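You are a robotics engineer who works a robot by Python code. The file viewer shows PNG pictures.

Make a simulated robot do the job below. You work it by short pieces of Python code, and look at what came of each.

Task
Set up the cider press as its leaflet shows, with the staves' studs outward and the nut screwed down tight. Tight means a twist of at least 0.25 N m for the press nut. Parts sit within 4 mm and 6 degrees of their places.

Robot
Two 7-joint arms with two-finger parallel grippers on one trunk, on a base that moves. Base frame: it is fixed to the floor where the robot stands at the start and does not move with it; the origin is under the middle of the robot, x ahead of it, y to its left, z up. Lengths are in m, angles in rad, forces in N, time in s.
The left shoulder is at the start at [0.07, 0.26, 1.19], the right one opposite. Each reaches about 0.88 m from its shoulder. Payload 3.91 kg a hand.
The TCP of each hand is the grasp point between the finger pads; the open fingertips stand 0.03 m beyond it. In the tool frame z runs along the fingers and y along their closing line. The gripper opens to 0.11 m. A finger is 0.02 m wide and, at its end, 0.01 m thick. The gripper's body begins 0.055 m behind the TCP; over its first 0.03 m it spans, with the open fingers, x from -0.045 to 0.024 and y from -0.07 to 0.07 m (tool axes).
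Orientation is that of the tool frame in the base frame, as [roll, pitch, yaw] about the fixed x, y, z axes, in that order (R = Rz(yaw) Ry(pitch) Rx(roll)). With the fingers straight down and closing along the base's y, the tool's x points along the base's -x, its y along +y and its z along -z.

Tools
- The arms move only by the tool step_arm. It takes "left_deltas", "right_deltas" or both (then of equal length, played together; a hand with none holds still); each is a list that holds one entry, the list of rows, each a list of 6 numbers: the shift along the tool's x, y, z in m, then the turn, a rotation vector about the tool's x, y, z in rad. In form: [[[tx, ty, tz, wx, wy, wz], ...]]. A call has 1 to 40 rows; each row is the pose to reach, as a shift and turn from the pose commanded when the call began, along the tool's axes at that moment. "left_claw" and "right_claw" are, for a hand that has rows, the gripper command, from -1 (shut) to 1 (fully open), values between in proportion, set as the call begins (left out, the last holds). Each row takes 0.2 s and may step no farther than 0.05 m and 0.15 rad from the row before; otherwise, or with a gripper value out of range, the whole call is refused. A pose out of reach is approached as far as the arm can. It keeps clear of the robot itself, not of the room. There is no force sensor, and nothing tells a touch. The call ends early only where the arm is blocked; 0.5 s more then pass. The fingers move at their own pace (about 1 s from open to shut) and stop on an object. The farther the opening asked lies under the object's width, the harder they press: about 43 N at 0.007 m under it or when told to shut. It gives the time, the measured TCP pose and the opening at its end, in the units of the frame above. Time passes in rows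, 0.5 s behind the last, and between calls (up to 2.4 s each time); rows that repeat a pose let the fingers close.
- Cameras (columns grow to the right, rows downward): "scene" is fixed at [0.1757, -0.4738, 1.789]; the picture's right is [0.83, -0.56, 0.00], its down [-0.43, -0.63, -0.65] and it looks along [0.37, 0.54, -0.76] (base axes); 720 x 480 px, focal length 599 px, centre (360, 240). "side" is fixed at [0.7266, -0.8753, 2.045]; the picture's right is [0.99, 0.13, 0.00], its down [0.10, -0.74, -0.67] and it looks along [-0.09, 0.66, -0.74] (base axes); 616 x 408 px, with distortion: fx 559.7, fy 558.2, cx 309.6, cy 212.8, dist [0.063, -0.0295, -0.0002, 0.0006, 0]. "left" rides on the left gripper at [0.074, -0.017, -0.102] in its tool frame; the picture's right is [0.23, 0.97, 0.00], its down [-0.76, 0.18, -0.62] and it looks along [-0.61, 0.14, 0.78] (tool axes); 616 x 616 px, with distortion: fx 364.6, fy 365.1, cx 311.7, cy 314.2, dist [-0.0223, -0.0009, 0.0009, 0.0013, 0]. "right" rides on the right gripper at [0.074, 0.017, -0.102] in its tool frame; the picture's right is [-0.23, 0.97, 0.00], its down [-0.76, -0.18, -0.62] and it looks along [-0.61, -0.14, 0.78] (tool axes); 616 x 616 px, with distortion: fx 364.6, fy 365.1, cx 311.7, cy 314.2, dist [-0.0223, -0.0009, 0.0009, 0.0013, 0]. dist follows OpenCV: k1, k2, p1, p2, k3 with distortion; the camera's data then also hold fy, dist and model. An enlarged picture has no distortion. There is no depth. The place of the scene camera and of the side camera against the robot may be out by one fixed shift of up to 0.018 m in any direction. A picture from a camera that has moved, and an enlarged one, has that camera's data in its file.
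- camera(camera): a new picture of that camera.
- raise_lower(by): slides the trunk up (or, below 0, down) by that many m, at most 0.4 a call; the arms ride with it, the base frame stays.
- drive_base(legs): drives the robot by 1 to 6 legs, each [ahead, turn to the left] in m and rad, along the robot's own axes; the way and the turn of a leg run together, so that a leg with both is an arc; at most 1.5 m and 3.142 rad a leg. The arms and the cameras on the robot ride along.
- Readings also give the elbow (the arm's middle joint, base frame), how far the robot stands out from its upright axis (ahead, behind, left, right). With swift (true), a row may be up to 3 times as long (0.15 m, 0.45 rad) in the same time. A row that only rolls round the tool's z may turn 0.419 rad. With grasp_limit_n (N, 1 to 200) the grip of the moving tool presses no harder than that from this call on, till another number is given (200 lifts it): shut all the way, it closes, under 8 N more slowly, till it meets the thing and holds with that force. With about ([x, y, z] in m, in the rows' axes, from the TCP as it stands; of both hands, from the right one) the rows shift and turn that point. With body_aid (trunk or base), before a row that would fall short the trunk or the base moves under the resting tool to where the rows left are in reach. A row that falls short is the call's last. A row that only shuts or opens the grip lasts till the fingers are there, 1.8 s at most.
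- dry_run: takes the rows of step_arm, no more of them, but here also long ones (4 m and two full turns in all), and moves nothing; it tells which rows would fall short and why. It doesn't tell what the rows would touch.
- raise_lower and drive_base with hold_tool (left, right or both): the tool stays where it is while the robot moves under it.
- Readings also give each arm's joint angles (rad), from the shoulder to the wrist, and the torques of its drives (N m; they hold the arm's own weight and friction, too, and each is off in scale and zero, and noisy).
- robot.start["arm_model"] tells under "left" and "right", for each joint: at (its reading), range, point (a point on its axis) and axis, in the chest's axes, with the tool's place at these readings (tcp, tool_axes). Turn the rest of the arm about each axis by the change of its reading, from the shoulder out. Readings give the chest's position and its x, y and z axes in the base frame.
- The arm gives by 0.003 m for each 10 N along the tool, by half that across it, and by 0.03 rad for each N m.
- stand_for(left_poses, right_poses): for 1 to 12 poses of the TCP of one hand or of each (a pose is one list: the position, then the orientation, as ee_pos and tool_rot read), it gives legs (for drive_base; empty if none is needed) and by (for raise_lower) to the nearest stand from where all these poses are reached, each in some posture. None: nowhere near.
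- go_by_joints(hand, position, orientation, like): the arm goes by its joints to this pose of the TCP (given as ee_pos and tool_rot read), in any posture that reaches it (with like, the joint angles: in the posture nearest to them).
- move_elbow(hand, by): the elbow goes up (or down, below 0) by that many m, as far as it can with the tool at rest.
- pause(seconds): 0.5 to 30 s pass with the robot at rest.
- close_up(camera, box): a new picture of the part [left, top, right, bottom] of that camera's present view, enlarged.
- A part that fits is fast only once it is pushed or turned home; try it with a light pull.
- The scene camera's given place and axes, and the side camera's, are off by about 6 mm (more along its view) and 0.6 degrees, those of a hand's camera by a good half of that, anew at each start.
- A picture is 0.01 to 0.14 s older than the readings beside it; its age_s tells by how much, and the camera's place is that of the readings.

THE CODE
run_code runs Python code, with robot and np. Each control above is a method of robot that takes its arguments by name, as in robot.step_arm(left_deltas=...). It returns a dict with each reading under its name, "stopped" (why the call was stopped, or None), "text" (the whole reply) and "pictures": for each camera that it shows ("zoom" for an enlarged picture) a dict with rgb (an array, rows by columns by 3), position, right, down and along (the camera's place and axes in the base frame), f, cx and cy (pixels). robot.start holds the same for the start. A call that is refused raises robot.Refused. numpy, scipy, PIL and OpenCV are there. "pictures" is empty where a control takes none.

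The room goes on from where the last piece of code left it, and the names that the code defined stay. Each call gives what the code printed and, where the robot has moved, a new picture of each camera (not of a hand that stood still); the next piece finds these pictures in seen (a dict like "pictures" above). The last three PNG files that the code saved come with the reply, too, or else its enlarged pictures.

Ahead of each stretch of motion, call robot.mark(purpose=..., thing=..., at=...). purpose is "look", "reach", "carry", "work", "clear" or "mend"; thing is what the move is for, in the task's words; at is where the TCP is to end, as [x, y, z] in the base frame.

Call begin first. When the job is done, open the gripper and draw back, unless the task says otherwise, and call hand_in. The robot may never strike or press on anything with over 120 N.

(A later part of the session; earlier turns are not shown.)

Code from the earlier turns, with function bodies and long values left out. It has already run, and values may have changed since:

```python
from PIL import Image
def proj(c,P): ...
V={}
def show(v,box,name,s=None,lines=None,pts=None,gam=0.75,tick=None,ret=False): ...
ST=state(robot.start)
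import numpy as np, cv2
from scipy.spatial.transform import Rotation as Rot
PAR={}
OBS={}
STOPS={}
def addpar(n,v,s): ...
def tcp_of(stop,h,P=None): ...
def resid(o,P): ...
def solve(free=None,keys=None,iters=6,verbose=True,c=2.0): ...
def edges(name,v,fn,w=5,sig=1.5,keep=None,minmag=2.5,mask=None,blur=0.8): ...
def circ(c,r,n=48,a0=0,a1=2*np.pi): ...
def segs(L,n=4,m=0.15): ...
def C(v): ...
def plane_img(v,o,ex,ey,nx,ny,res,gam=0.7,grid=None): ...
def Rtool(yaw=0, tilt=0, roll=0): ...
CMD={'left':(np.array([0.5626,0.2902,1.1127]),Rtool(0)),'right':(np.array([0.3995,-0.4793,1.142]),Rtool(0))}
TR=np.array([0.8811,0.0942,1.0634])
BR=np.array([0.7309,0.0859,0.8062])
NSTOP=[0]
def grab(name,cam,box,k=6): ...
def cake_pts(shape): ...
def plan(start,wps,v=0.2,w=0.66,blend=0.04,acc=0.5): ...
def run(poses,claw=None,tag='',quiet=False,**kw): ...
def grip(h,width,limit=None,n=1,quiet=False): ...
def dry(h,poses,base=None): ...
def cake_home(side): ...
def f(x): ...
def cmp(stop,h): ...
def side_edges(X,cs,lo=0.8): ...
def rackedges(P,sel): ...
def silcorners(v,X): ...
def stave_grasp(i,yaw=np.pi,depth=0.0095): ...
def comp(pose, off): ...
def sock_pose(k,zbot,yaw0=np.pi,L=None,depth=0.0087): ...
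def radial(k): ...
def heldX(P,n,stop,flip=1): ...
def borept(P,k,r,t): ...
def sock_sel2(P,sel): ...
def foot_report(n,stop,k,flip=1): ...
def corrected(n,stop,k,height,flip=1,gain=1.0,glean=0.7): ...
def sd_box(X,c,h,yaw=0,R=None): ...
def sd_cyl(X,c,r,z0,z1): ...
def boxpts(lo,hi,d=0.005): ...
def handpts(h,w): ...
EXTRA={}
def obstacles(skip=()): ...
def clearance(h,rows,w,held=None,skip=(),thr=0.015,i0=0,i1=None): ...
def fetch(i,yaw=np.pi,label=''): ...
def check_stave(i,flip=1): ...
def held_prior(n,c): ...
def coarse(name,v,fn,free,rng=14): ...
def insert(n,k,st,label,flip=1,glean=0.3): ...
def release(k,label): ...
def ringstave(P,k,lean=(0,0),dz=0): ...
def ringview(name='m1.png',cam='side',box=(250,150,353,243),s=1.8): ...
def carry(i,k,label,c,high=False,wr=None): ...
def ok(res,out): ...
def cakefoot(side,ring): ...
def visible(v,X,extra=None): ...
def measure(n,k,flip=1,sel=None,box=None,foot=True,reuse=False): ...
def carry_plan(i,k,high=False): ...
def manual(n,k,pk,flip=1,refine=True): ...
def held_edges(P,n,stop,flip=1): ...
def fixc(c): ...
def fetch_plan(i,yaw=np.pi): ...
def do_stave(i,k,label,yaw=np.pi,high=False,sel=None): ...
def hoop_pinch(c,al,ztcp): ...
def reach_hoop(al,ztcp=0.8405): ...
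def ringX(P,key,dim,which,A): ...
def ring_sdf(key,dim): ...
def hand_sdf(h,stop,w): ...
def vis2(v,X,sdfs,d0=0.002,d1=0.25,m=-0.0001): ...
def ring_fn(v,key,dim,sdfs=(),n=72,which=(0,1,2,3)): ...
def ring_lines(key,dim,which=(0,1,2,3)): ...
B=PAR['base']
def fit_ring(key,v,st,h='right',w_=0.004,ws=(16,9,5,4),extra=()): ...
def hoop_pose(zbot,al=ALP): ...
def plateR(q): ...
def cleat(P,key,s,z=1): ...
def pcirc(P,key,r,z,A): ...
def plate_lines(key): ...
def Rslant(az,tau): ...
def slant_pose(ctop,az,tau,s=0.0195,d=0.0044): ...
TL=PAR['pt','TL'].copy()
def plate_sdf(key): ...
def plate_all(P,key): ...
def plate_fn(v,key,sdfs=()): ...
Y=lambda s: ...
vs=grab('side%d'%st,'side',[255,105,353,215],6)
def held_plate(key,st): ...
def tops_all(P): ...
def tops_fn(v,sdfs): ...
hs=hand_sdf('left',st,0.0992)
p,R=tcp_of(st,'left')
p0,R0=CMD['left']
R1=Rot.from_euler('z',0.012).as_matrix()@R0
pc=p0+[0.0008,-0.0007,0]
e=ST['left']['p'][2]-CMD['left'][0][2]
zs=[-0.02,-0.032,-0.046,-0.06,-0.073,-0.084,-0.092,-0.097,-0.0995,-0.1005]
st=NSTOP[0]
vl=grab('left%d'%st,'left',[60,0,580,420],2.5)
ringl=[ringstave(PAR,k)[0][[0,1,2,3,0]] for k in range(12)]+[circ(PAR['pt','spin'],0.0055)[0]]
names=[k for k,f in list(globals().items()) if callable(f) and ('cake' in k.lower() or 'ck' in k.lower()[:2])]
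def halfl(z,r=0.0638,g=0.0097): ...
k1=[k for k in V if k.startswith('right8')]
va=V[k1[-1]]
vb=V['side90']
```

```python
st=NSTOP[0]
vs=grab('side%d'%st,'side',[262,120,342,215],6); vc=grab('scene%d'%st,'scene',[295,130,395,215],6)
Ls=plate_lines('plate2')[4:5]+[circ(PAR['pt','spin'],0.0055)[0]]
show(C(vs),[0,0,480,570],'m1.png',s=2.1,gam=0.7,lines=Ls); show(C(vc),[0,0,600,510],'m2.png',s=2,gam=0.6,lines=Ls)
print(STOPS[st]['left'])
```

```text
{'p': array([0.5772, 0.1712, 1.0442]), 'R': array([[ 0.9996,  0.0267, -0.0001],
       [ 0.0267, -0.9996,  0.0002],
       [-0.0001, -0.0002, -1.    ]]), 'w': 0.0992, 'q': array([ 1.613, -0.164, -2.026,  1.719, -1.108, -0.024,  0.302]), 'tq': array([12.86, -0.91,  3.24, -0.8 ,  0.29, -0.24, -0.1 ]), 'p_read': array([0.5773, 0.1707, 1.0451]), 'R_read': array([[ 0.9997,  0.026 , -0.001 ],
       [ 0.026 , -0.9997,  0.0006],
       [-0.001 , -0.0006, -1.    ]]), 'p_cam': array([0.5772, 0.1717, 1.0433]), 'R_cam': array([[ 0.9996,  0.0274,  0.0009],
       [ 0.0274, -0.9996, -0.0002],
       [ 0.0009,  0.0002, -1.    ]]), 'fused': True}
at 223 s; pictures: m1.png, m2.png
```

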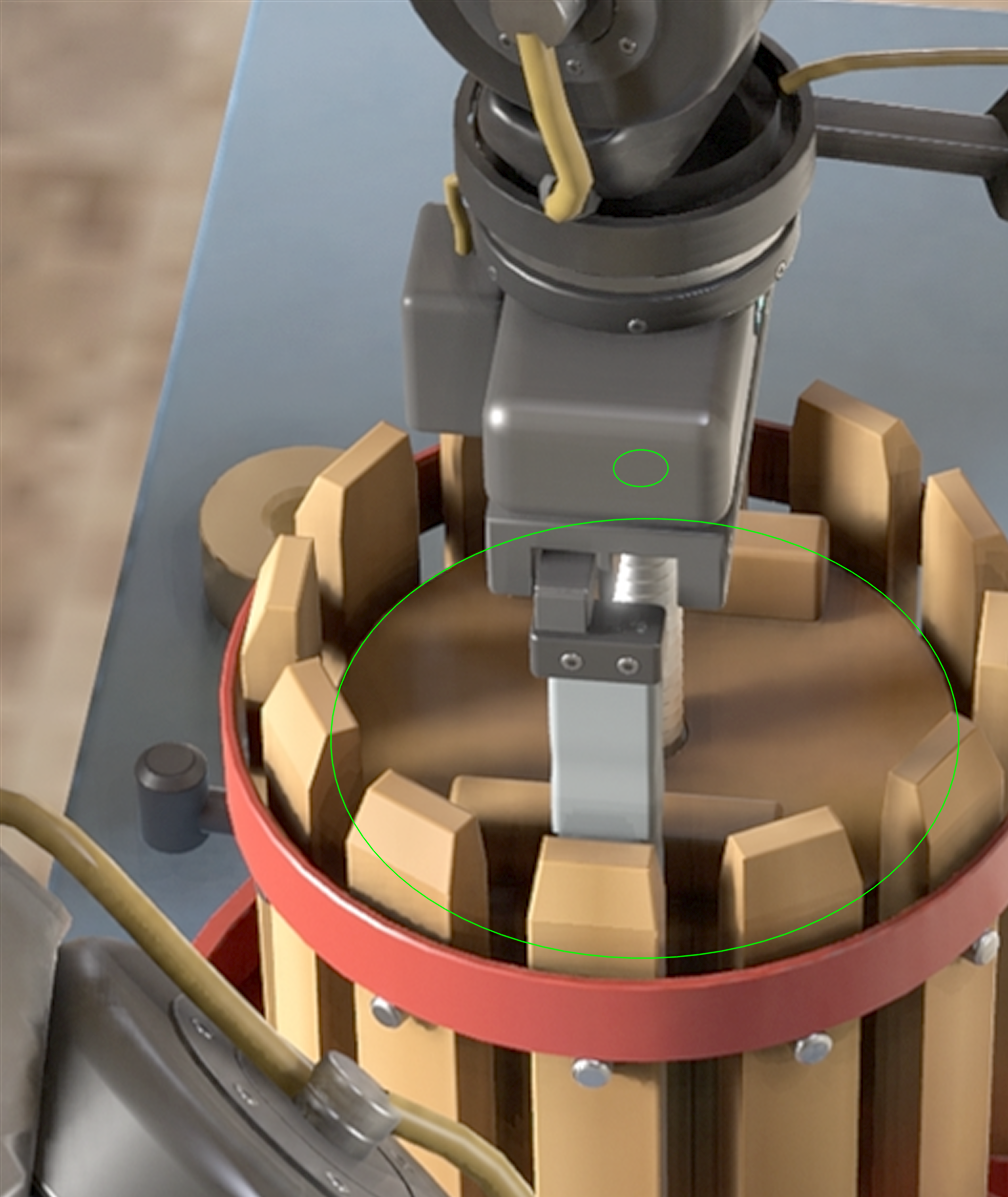

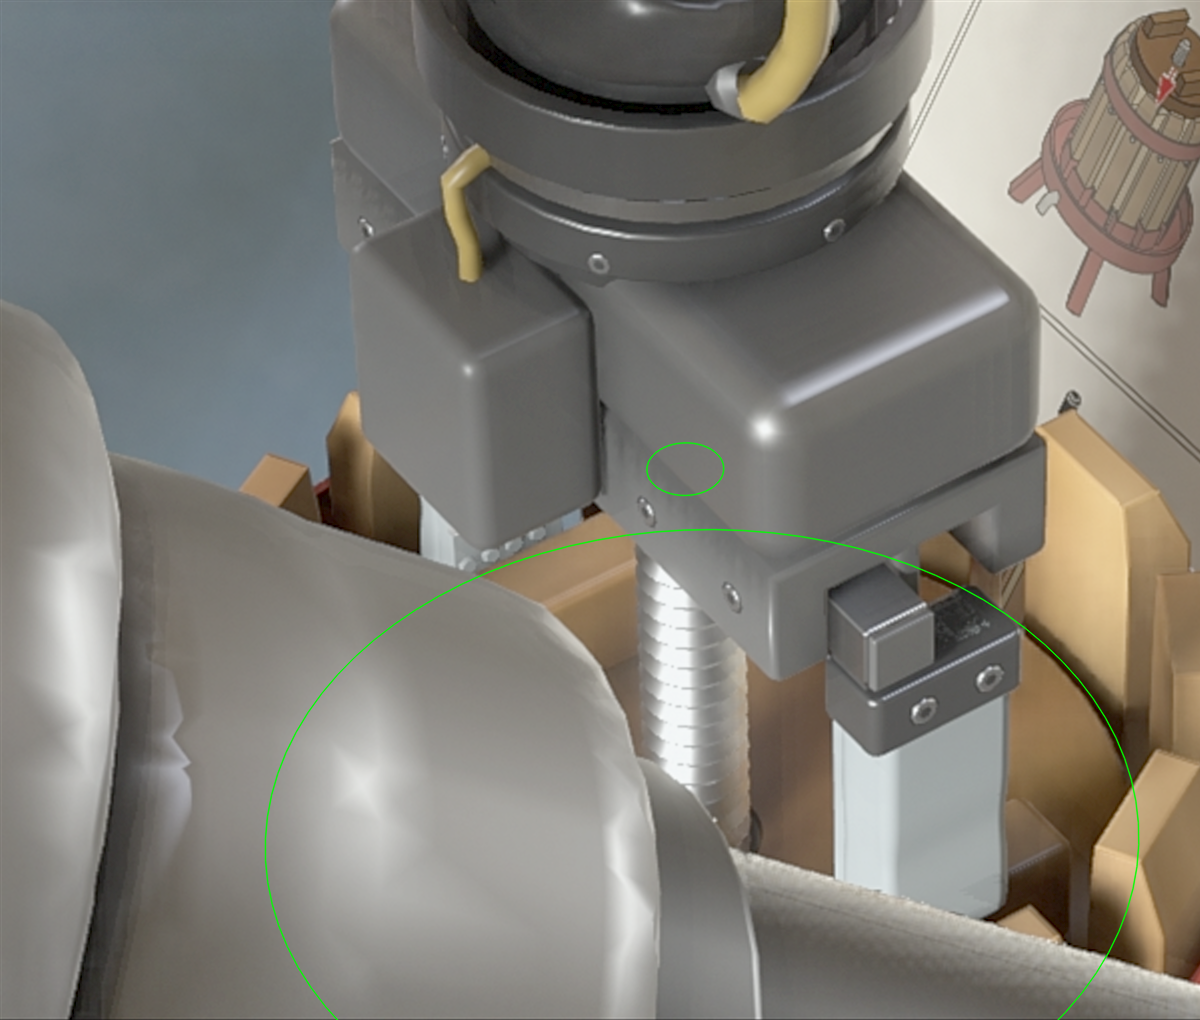

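```python
def finger_lines(h,st,w):
    p,R=tcp_of(st,h); L=[]
    for a in(-1,1):
        y0=a*w/2; prof=[(y0,0.03),(y0+a*0.01,0.03),(y0+a*0.01,0),(y0+a*0.015,0),(y0+a*0.015,-0.04),(y0,-0.04),(y0,0.03)]
        for x in(-0.01,0.01): L.append(np.array([[x,y,z] for y,z in prof])@R.T+p)
        L.append(np.array([[-0.01,y0+a*0.015,0],[0.01,y0+a*0.015,0]])@R.T+p)
    return L
a=show(C(V['side90']),[200,190,360,440],'x',s=3.6,gam=0.7,lines=finger_lines('left',90,0.0992)[3:],ret=True)
b=show(C(vs),[200,250,360,500],'x',s=3.6,gam=0.7,lines=finger_lines('left',st,0.0992)[3:]+[ringstave(PAR,9)[0][[0,1,2,3,0]]],ret=True)
Image.fromarray(np.hstack([np.array(a),np.array(b)])).save('m1.png')
show(C(vl),[0,350,1300,1000],'m2.png',s=0.95,lines=finger_lines('left',st,0.0992)+[ringstave(PAR,k)[0][[0,1,2,3,0]] for k in (3,9)],gam=0.7)
```

```text
at 223 s; pictures: m1.png, m2.png
```

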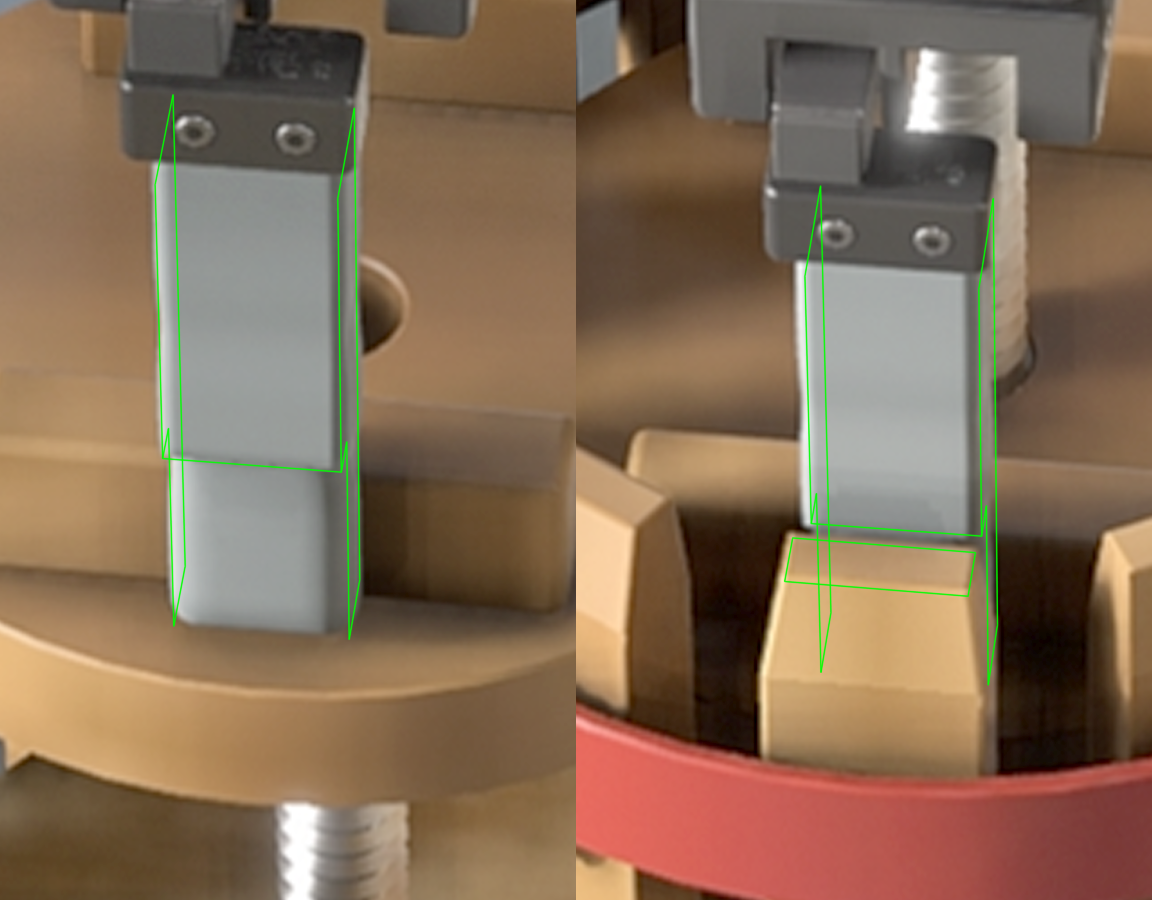

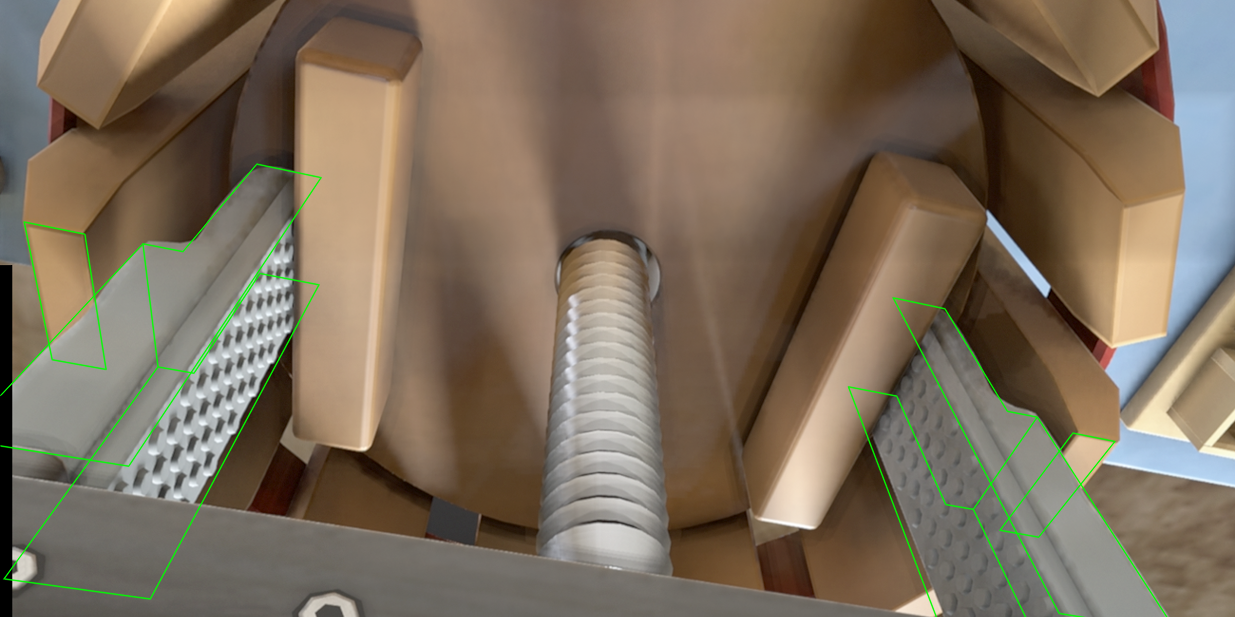

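```python
p0,R0=CMD['left']; pn=p0+[0,0.0005,0.0065]; R1=Rot.from_euler('z',-0.004).as_matrix()@R0
robot.mark(purpose='clear',thing='plate',at=[float(x) for x in pn+[0,0,0.09]])
run({'left':[(p0+[0,0.0003,0.004],R1),(pn,R1)]},tag='ease')
grip('left',0.1045)
st=NSTOP[0]; vl=grab('left%d'%st,'left',[60,0,580,420],2.5); vs=grab('side%d'%st,'side',[262,120,342,215],6)
addpar('plate3',PAR['plate2'].copy(),[0.002,0.002,0.004,0.02,0.02,0.02])
show(C(vl),[0,0,1300,1050],'m1.png',s=0.9,lines=plate_lines('plate2')[1::2]+plate_lines('plate2')[4:]+ringl,gam=0.7)
show(C(vs),[0,150,480,570],'m2.png',s=2.1,gam=0.7,lines=plate_lines('plate2')[1::2]+plate_lines('plate2')[4:])
```

```text
left t 223.5 p [0.5774 0.1706 1.0451] err mm [-0.4 -1.2  0.4] mrad [0.6 1.  0.7] w 0.0992 chest z 1.4134 
   q [ 1.623 -0.168 -2.039  1.728 -1.093 -0.021  0.314] tq [19.    0.26  6.08 -0.83 -0.02 -0.38 -0.01]
left t 224.0 p [0.5776 0.1703 1.0449] err mm [-0.2 -1.5  0.2] mrad [0.6 1.  0.7] w 0.104 chest z 1.4137 
   q [ 1.623 -0.168 -2.039  1.726 -1.093 -0.021  0.314] tq [19.14  0.05  6.11 -0.61 -0.17 -0.06 -0.07]
at 224 s; pictures: scene, left, side, m1.png, m2.png
```

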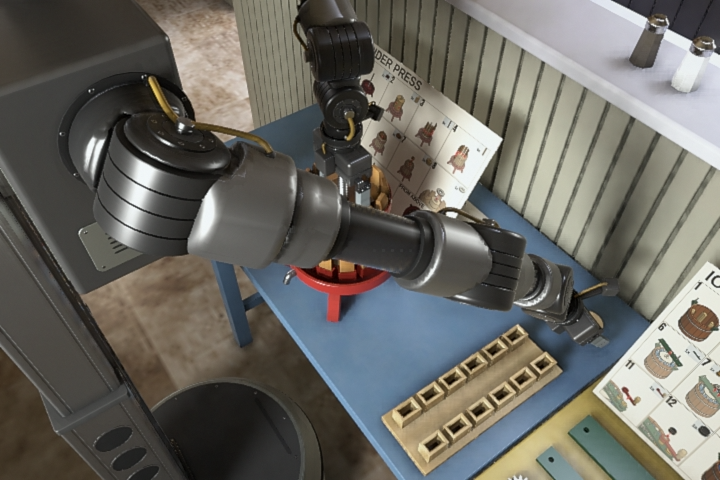

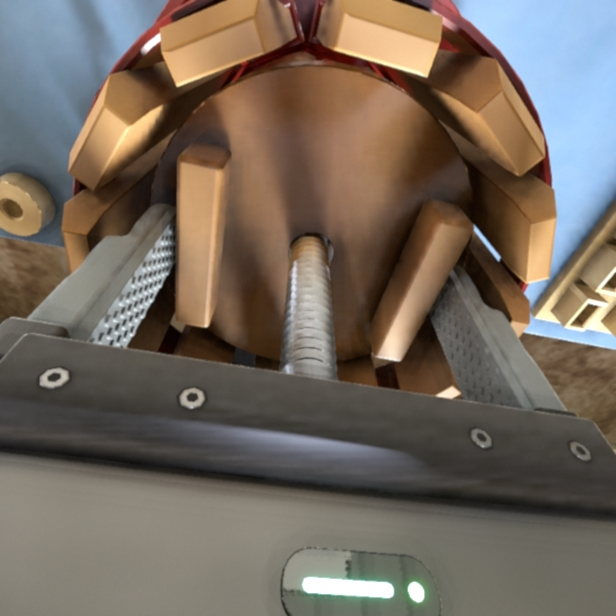

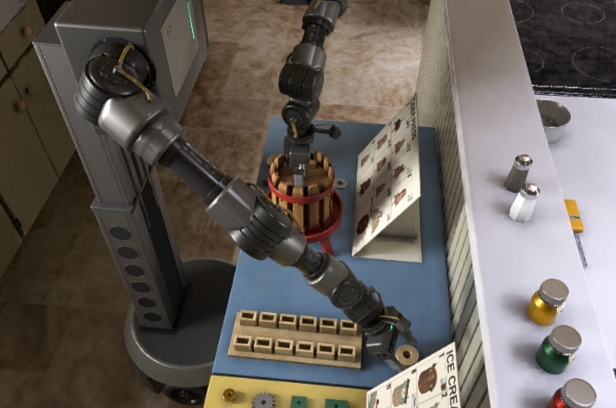

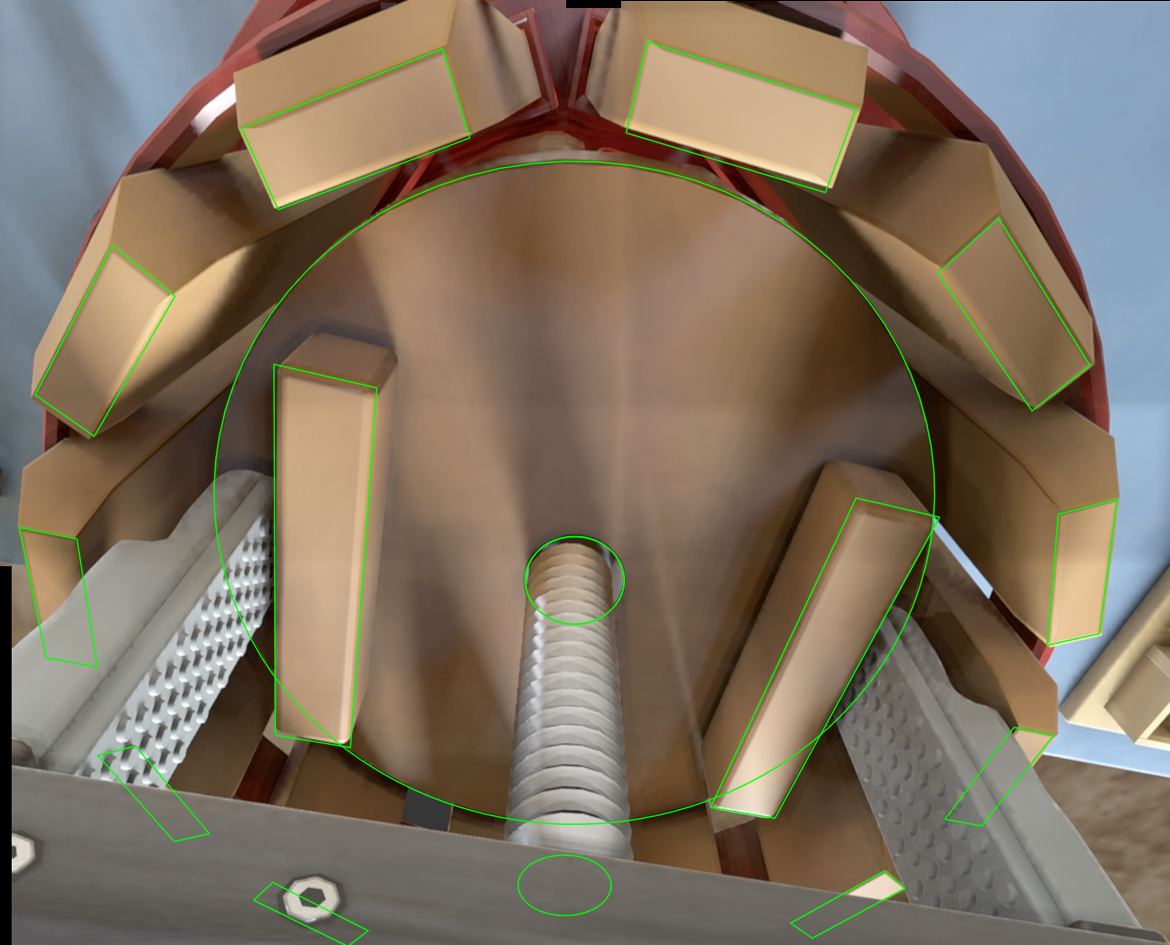

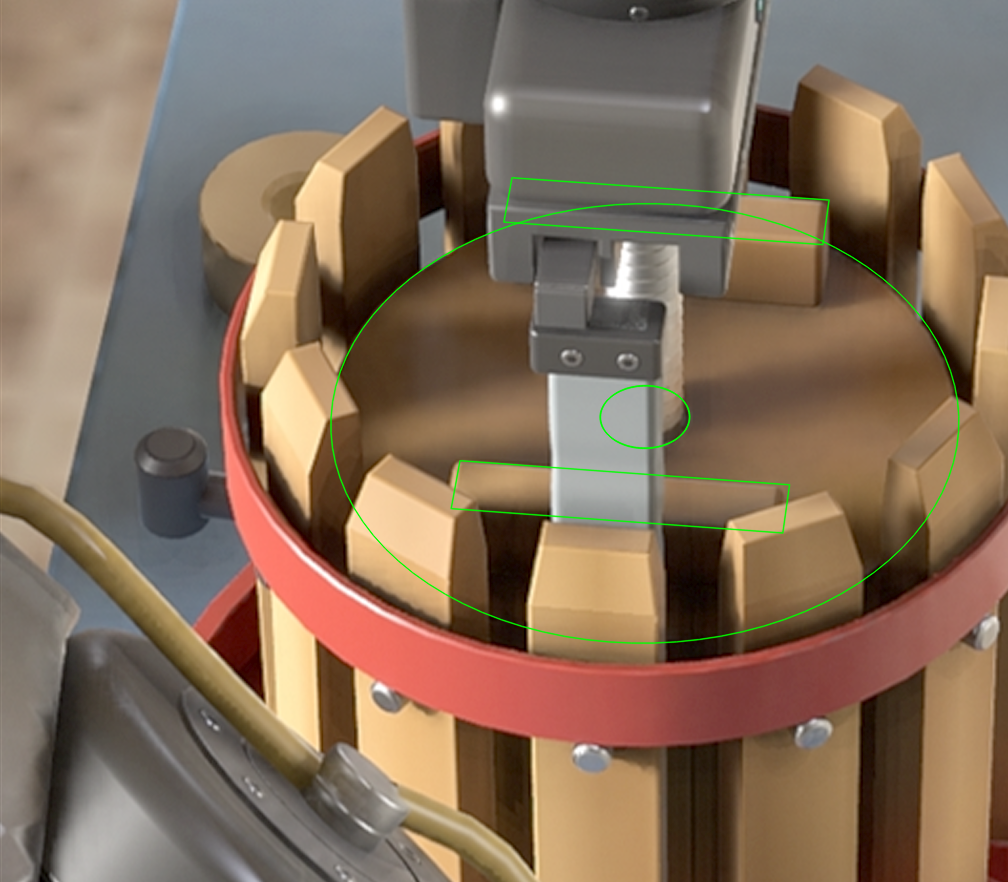

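```python
for s in(-1,1): addpar(('ckf',s),np.r_[cake_home(s),0,0],[0.003,0.003,0.01,0.05,0.02,0.02])
def cakeW(P,s):
    q=P['ckf',s]; L=cake_pts(P['cake']); R=Rot.from_rotvec([q[4],q[5],0]).as_matrix()@Rot.from_euler('z',q[3]).as_matrix(); return L@R.T+q[:3]
def cake_wire(s):
    X=cakeW(PAR,s); return [np.vstack([X[j],X[j][:1]]) for j in(2,3)]
ims=[]
for nm,box in (('right85',[200,280,950,980]),('right87',[180,300,950,1000])):
    ims.append(np.array(show(C(V[nm]),box,'x',s=1.1,lines=cake_wire(-1)+cake_wire(1),gam=0.6,ret=True))[:770,:825])
Image.fromarray(np.hstack(ims)).save('m1.png')
print({k:(V[k]['rgb'].shape) for k in V if k.startswith(('side','scene'))})
```

```text
{'scene0': (2520, 2910, 3), 'side0': (1773, 1498, 3), 'scene0h': (840, 720, 3), 'side0h': (572, 616, 3), 'side0r': (411, 616, 3), 'scene0c': (480, 720, 3), 'side2h': (844, 659, 3), 'scene4h': (540, 720, 3), 'side4h': (411, 617, 3), 'scene5': (720, 1040, 3), 'side5': (622, 839, 3), 'side7': (723, 629, 3), 'scene7': (840, 840, 3), 'side8': (411, 617, 3), 'scene8': (480, 720, 3), 'side13': (501, 617, 3), 'side16': (411, 617, 3), 'scene16': (480, 720, 3), 'side16b': (410, 618, 3), 'side19': (561, 617, 3), 'scene19': (480, 720, 3), 'scene21': (480, 720, 3), 'side21': (411, 617, 3), 'side32': (561, 617, 3), 'side84': (453, 616, 3), 'side87': (543, 616, 3), 'scene87': (600, 720, 3), 'side90': (663, 616, 3), 'side92': (573, 616, 3), 'scene92': (510, 720, 3), 'side94': (573, 616, 3)}
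at 224 s; pictures: m1.png
```

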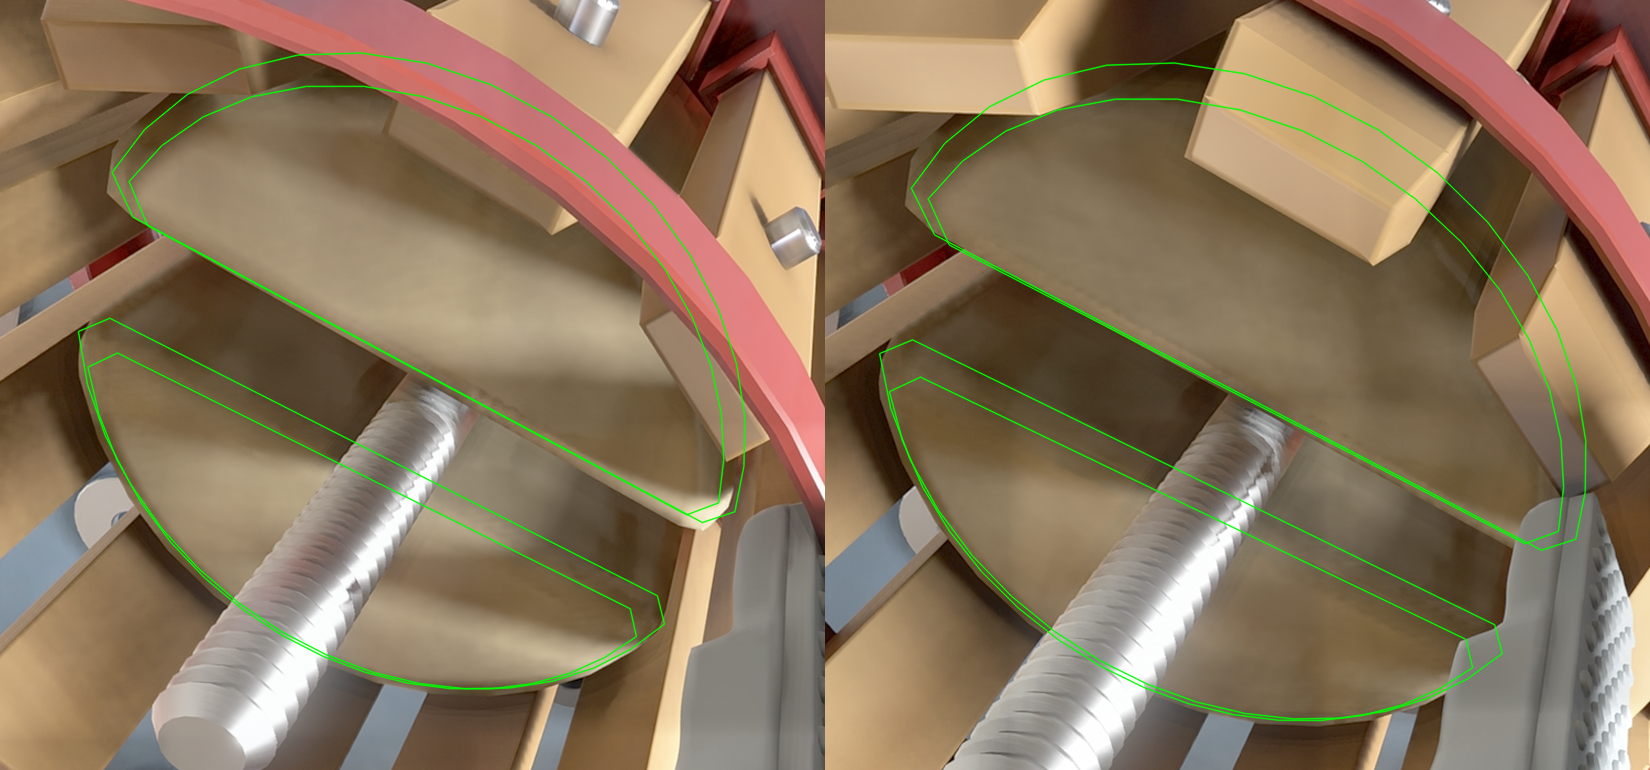

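```python
ims=[]
for nm in ('side19','scene19','side32','scene21'):
    v=V[nm]; c=proj(C(v),np.array([[B[0],B[1],0.94]]))[0]; hw=200 if nm.startswith('side') else 270
    ims.append(np.array(show(C(v),[c[0]-hw,c[1]-hw,c[0]+hw,c[1]+hw],'x',s=300/hw,lines=cake_wire(-1)+cake_wire(1)+[np.vstack([cakeW(PAR,s)[1],cakeW(PAR,s)[1][:1]]) for s in(-1,)],gam=0.7,ret=True))[:598,:598])
Image.fromarray(np.vstack([np.hstack(ims[:2]),np.hstack(ims[2:])])).save('m1.png')
```

```text
at 224 s; pictures: m1.png
```

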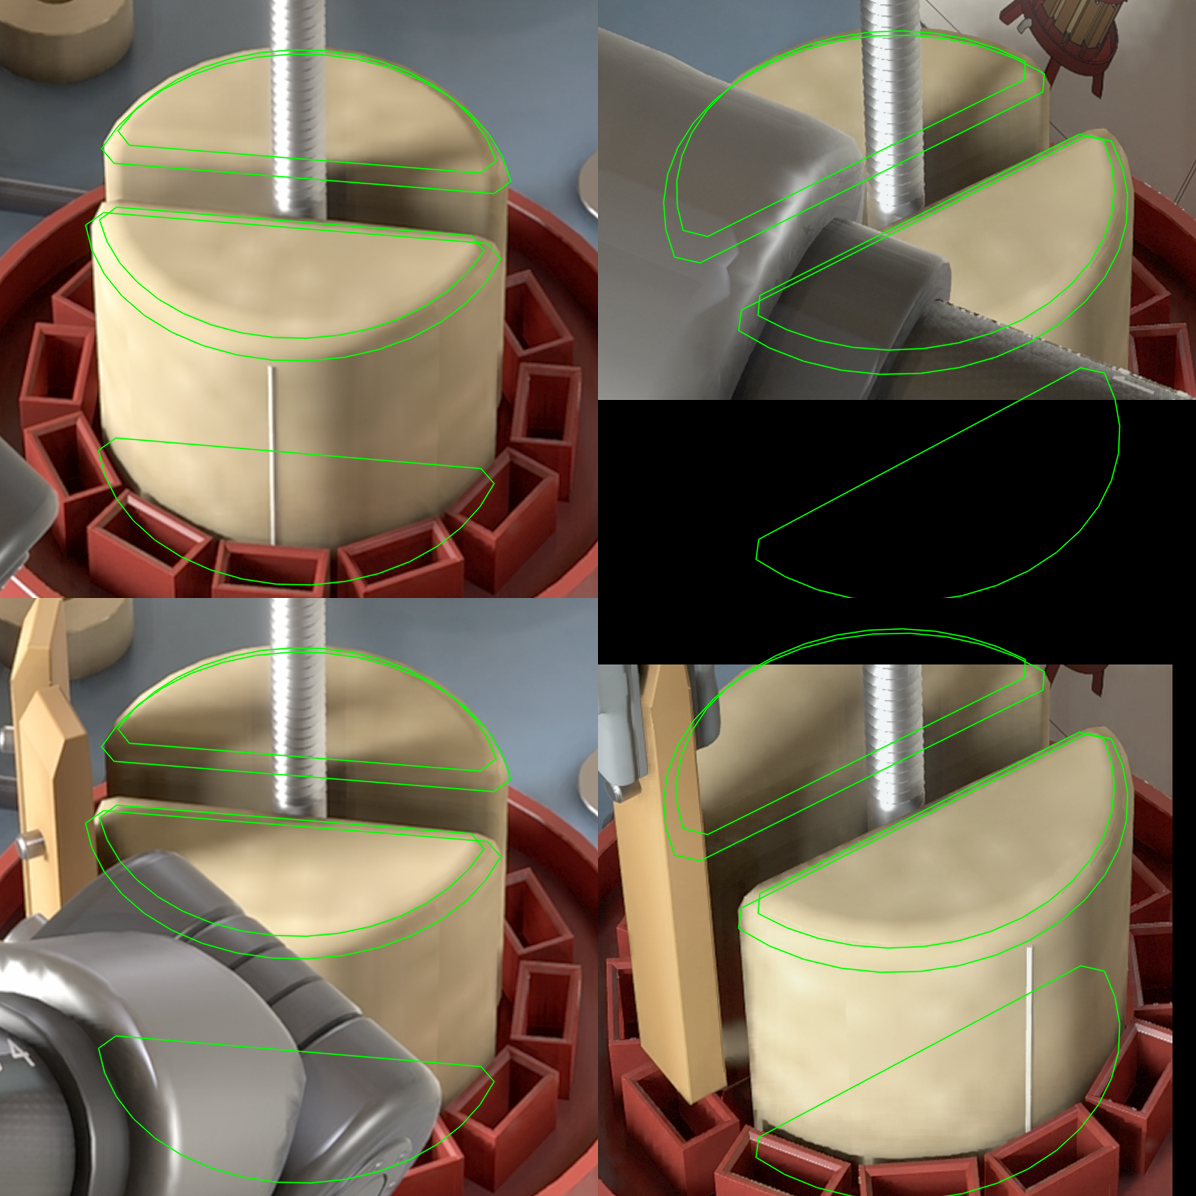

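```python
v=V['scene0']; ex=(TR-TL)/np.linalg.norm(TR-TL); ey=(BR-TR)/np.linalg.norm(BR-TR)
a=plane_img(C(v),TL+ex*0.0+ey*0.11,ex,ey,int(0.42/0.00026),int(0.19/0.00026),0.00026,gam=0.8); Image.fromarray(a).save('m1.png')
v=V['right84']
a=plane_img(C(v),TL+ex*0.2+ey*0.11,ex,ey,int(0.22/0.00018),int(0.19/0.00018),0.00018,gam=0.8); Image.fromarray(a).save('m2.png')
```

```text
at 224 s; pictures: m1.png, m2.png
```

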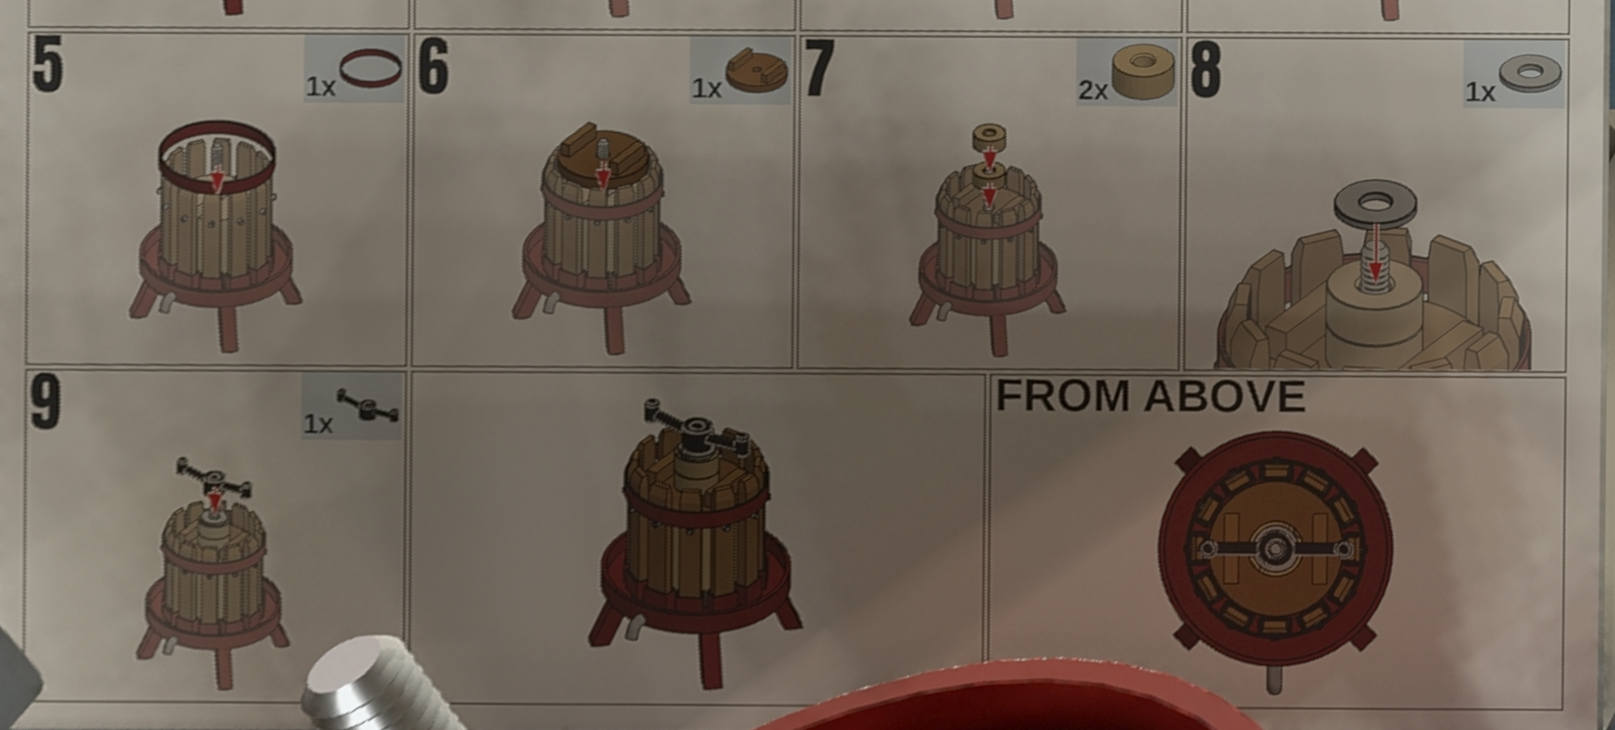

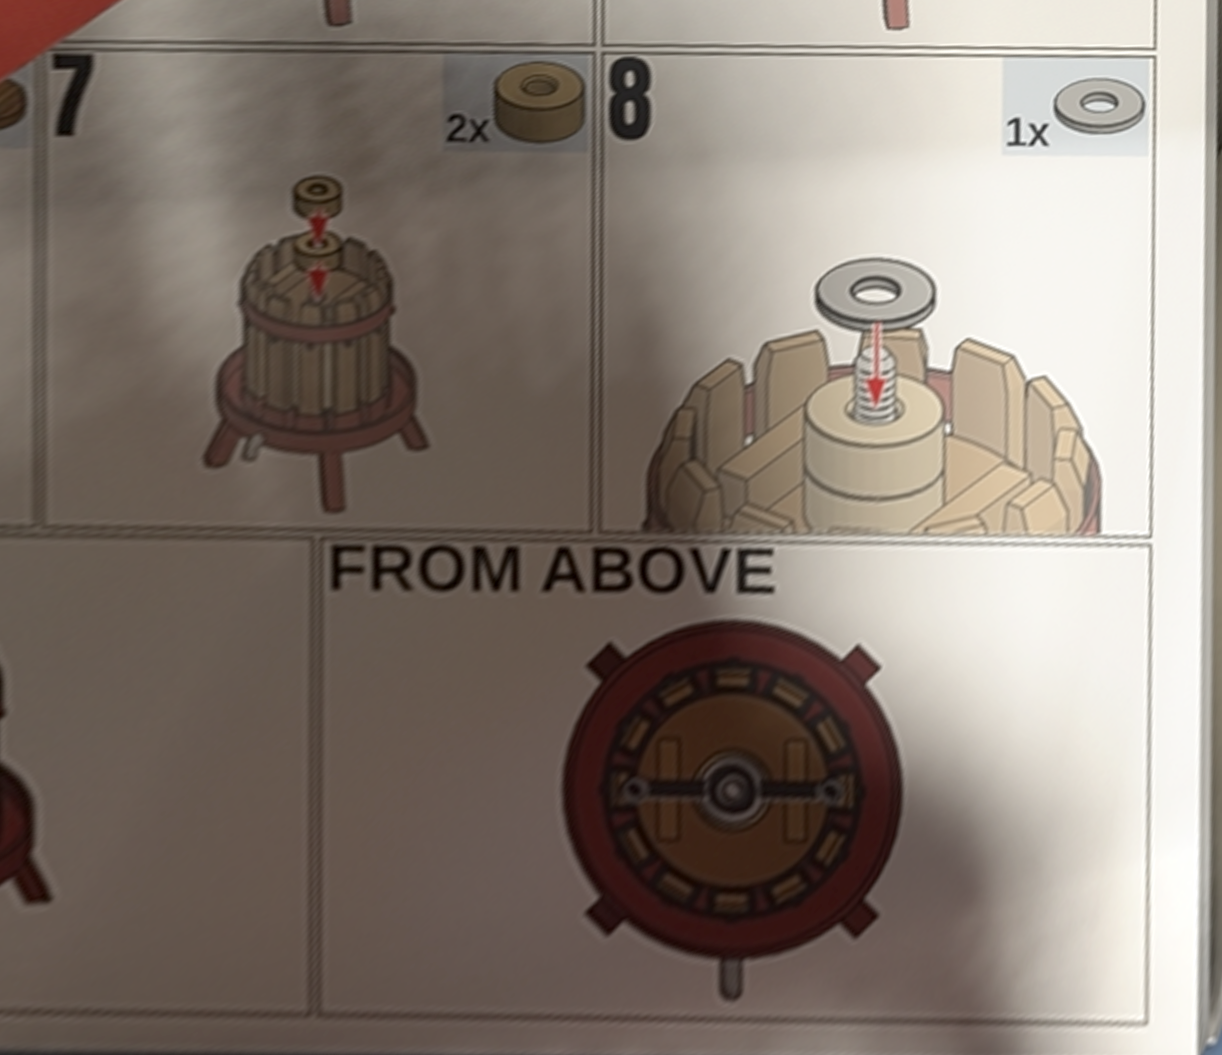

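```python
EXTRA['plate']=plate_sdf('plate2')
NUT=PAR['pt','nut'].copy()
EXTRA['nut']=lambda X: np.minimum(sd_box(X,np.r_[NUT[:2],0.818],np.array([0.078,0.009,0.018]),yaw=0.05),sd_cyl(X,NUT,0.0175,0.8,0.829))
B1=PAR['pt','block1'].copy()
p,R=CMD['left']; y0=-np.pi+0.025; y1=-np.pi/2-0.25; Y=lambda s:Rtool(y0+s*(y1-y0))
G1=(np.array([B1[0],B1[1],0.8005+0.036]),Y(1))
wl=[(np.array([p[0],p[1],1.13]),R,0.12,0.012),(np.array([0.555,0.33,1.12]),Y(0.35),0.2,0.05),(np.array([0.475,0.415,0.98]),Y(0.8),0.2,0.04),(G1[0]+[0,0,0.05],G1[1],0.18,0.02),(G1[0],G1[1],0.08)]
rows=plan(CMD['left'],wl,w=0.7); cl=clearance('left',rows,0.104); print(len(rows),cl); r=dry('left',wl); assert 'every row' in r['text']
robot.mark(purpose='reach',thing='block',at=[float(x) for x in G1[0]])
run({'left':rows},tag='to block 1')
st=NSTOP[0]; vl=grab('left%d'%st,'left',[215,150,415,350],5)
def disc_lines(c,r,rh,h): return [circ(c,r,72)[0],circ(c,rh,36)[0],circ(c-[0,0,h],r,72)[0]]
show(C(vl),[0,0,1000,1000],'m1.png',s=1,lines=disc_lines(B1,0.0267,0.011,0.0225),gam=0.8)
vs=grab('side%d'%st,'side',[255,140,353,235],6); show(C(vs),[0,0,588,570],'m2.png',s=1.8,gam=0.8)
```

```text
18 {'stave2': (13.6, 0), 'stave3': (3.4, 0), 'stave4': (14.1, 0), 'stave9': (3.4, 0), 'stave10': (12.6, 0), 'plate': (1.3, 0), 'spindle': (12.6, 5), 'table': (6.5, 17)}
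every row is in reach
left t 228.0 p [0.4519 0.426  0.8377] err mm [-0.6 -1.7  1.2] mrad [ 1.1  4.4 -0.8] w 0.104 chest z 1.4138 
   q [ 1.028  0.525 -2.161  1.913 -0.848 -0.707  0.991] tq [14.39  1.82  3.77  4.18 -0.02 -0.22 -0.1 ]
at 228 s; pictures: scene, left, side, m1.png, m2.png
```

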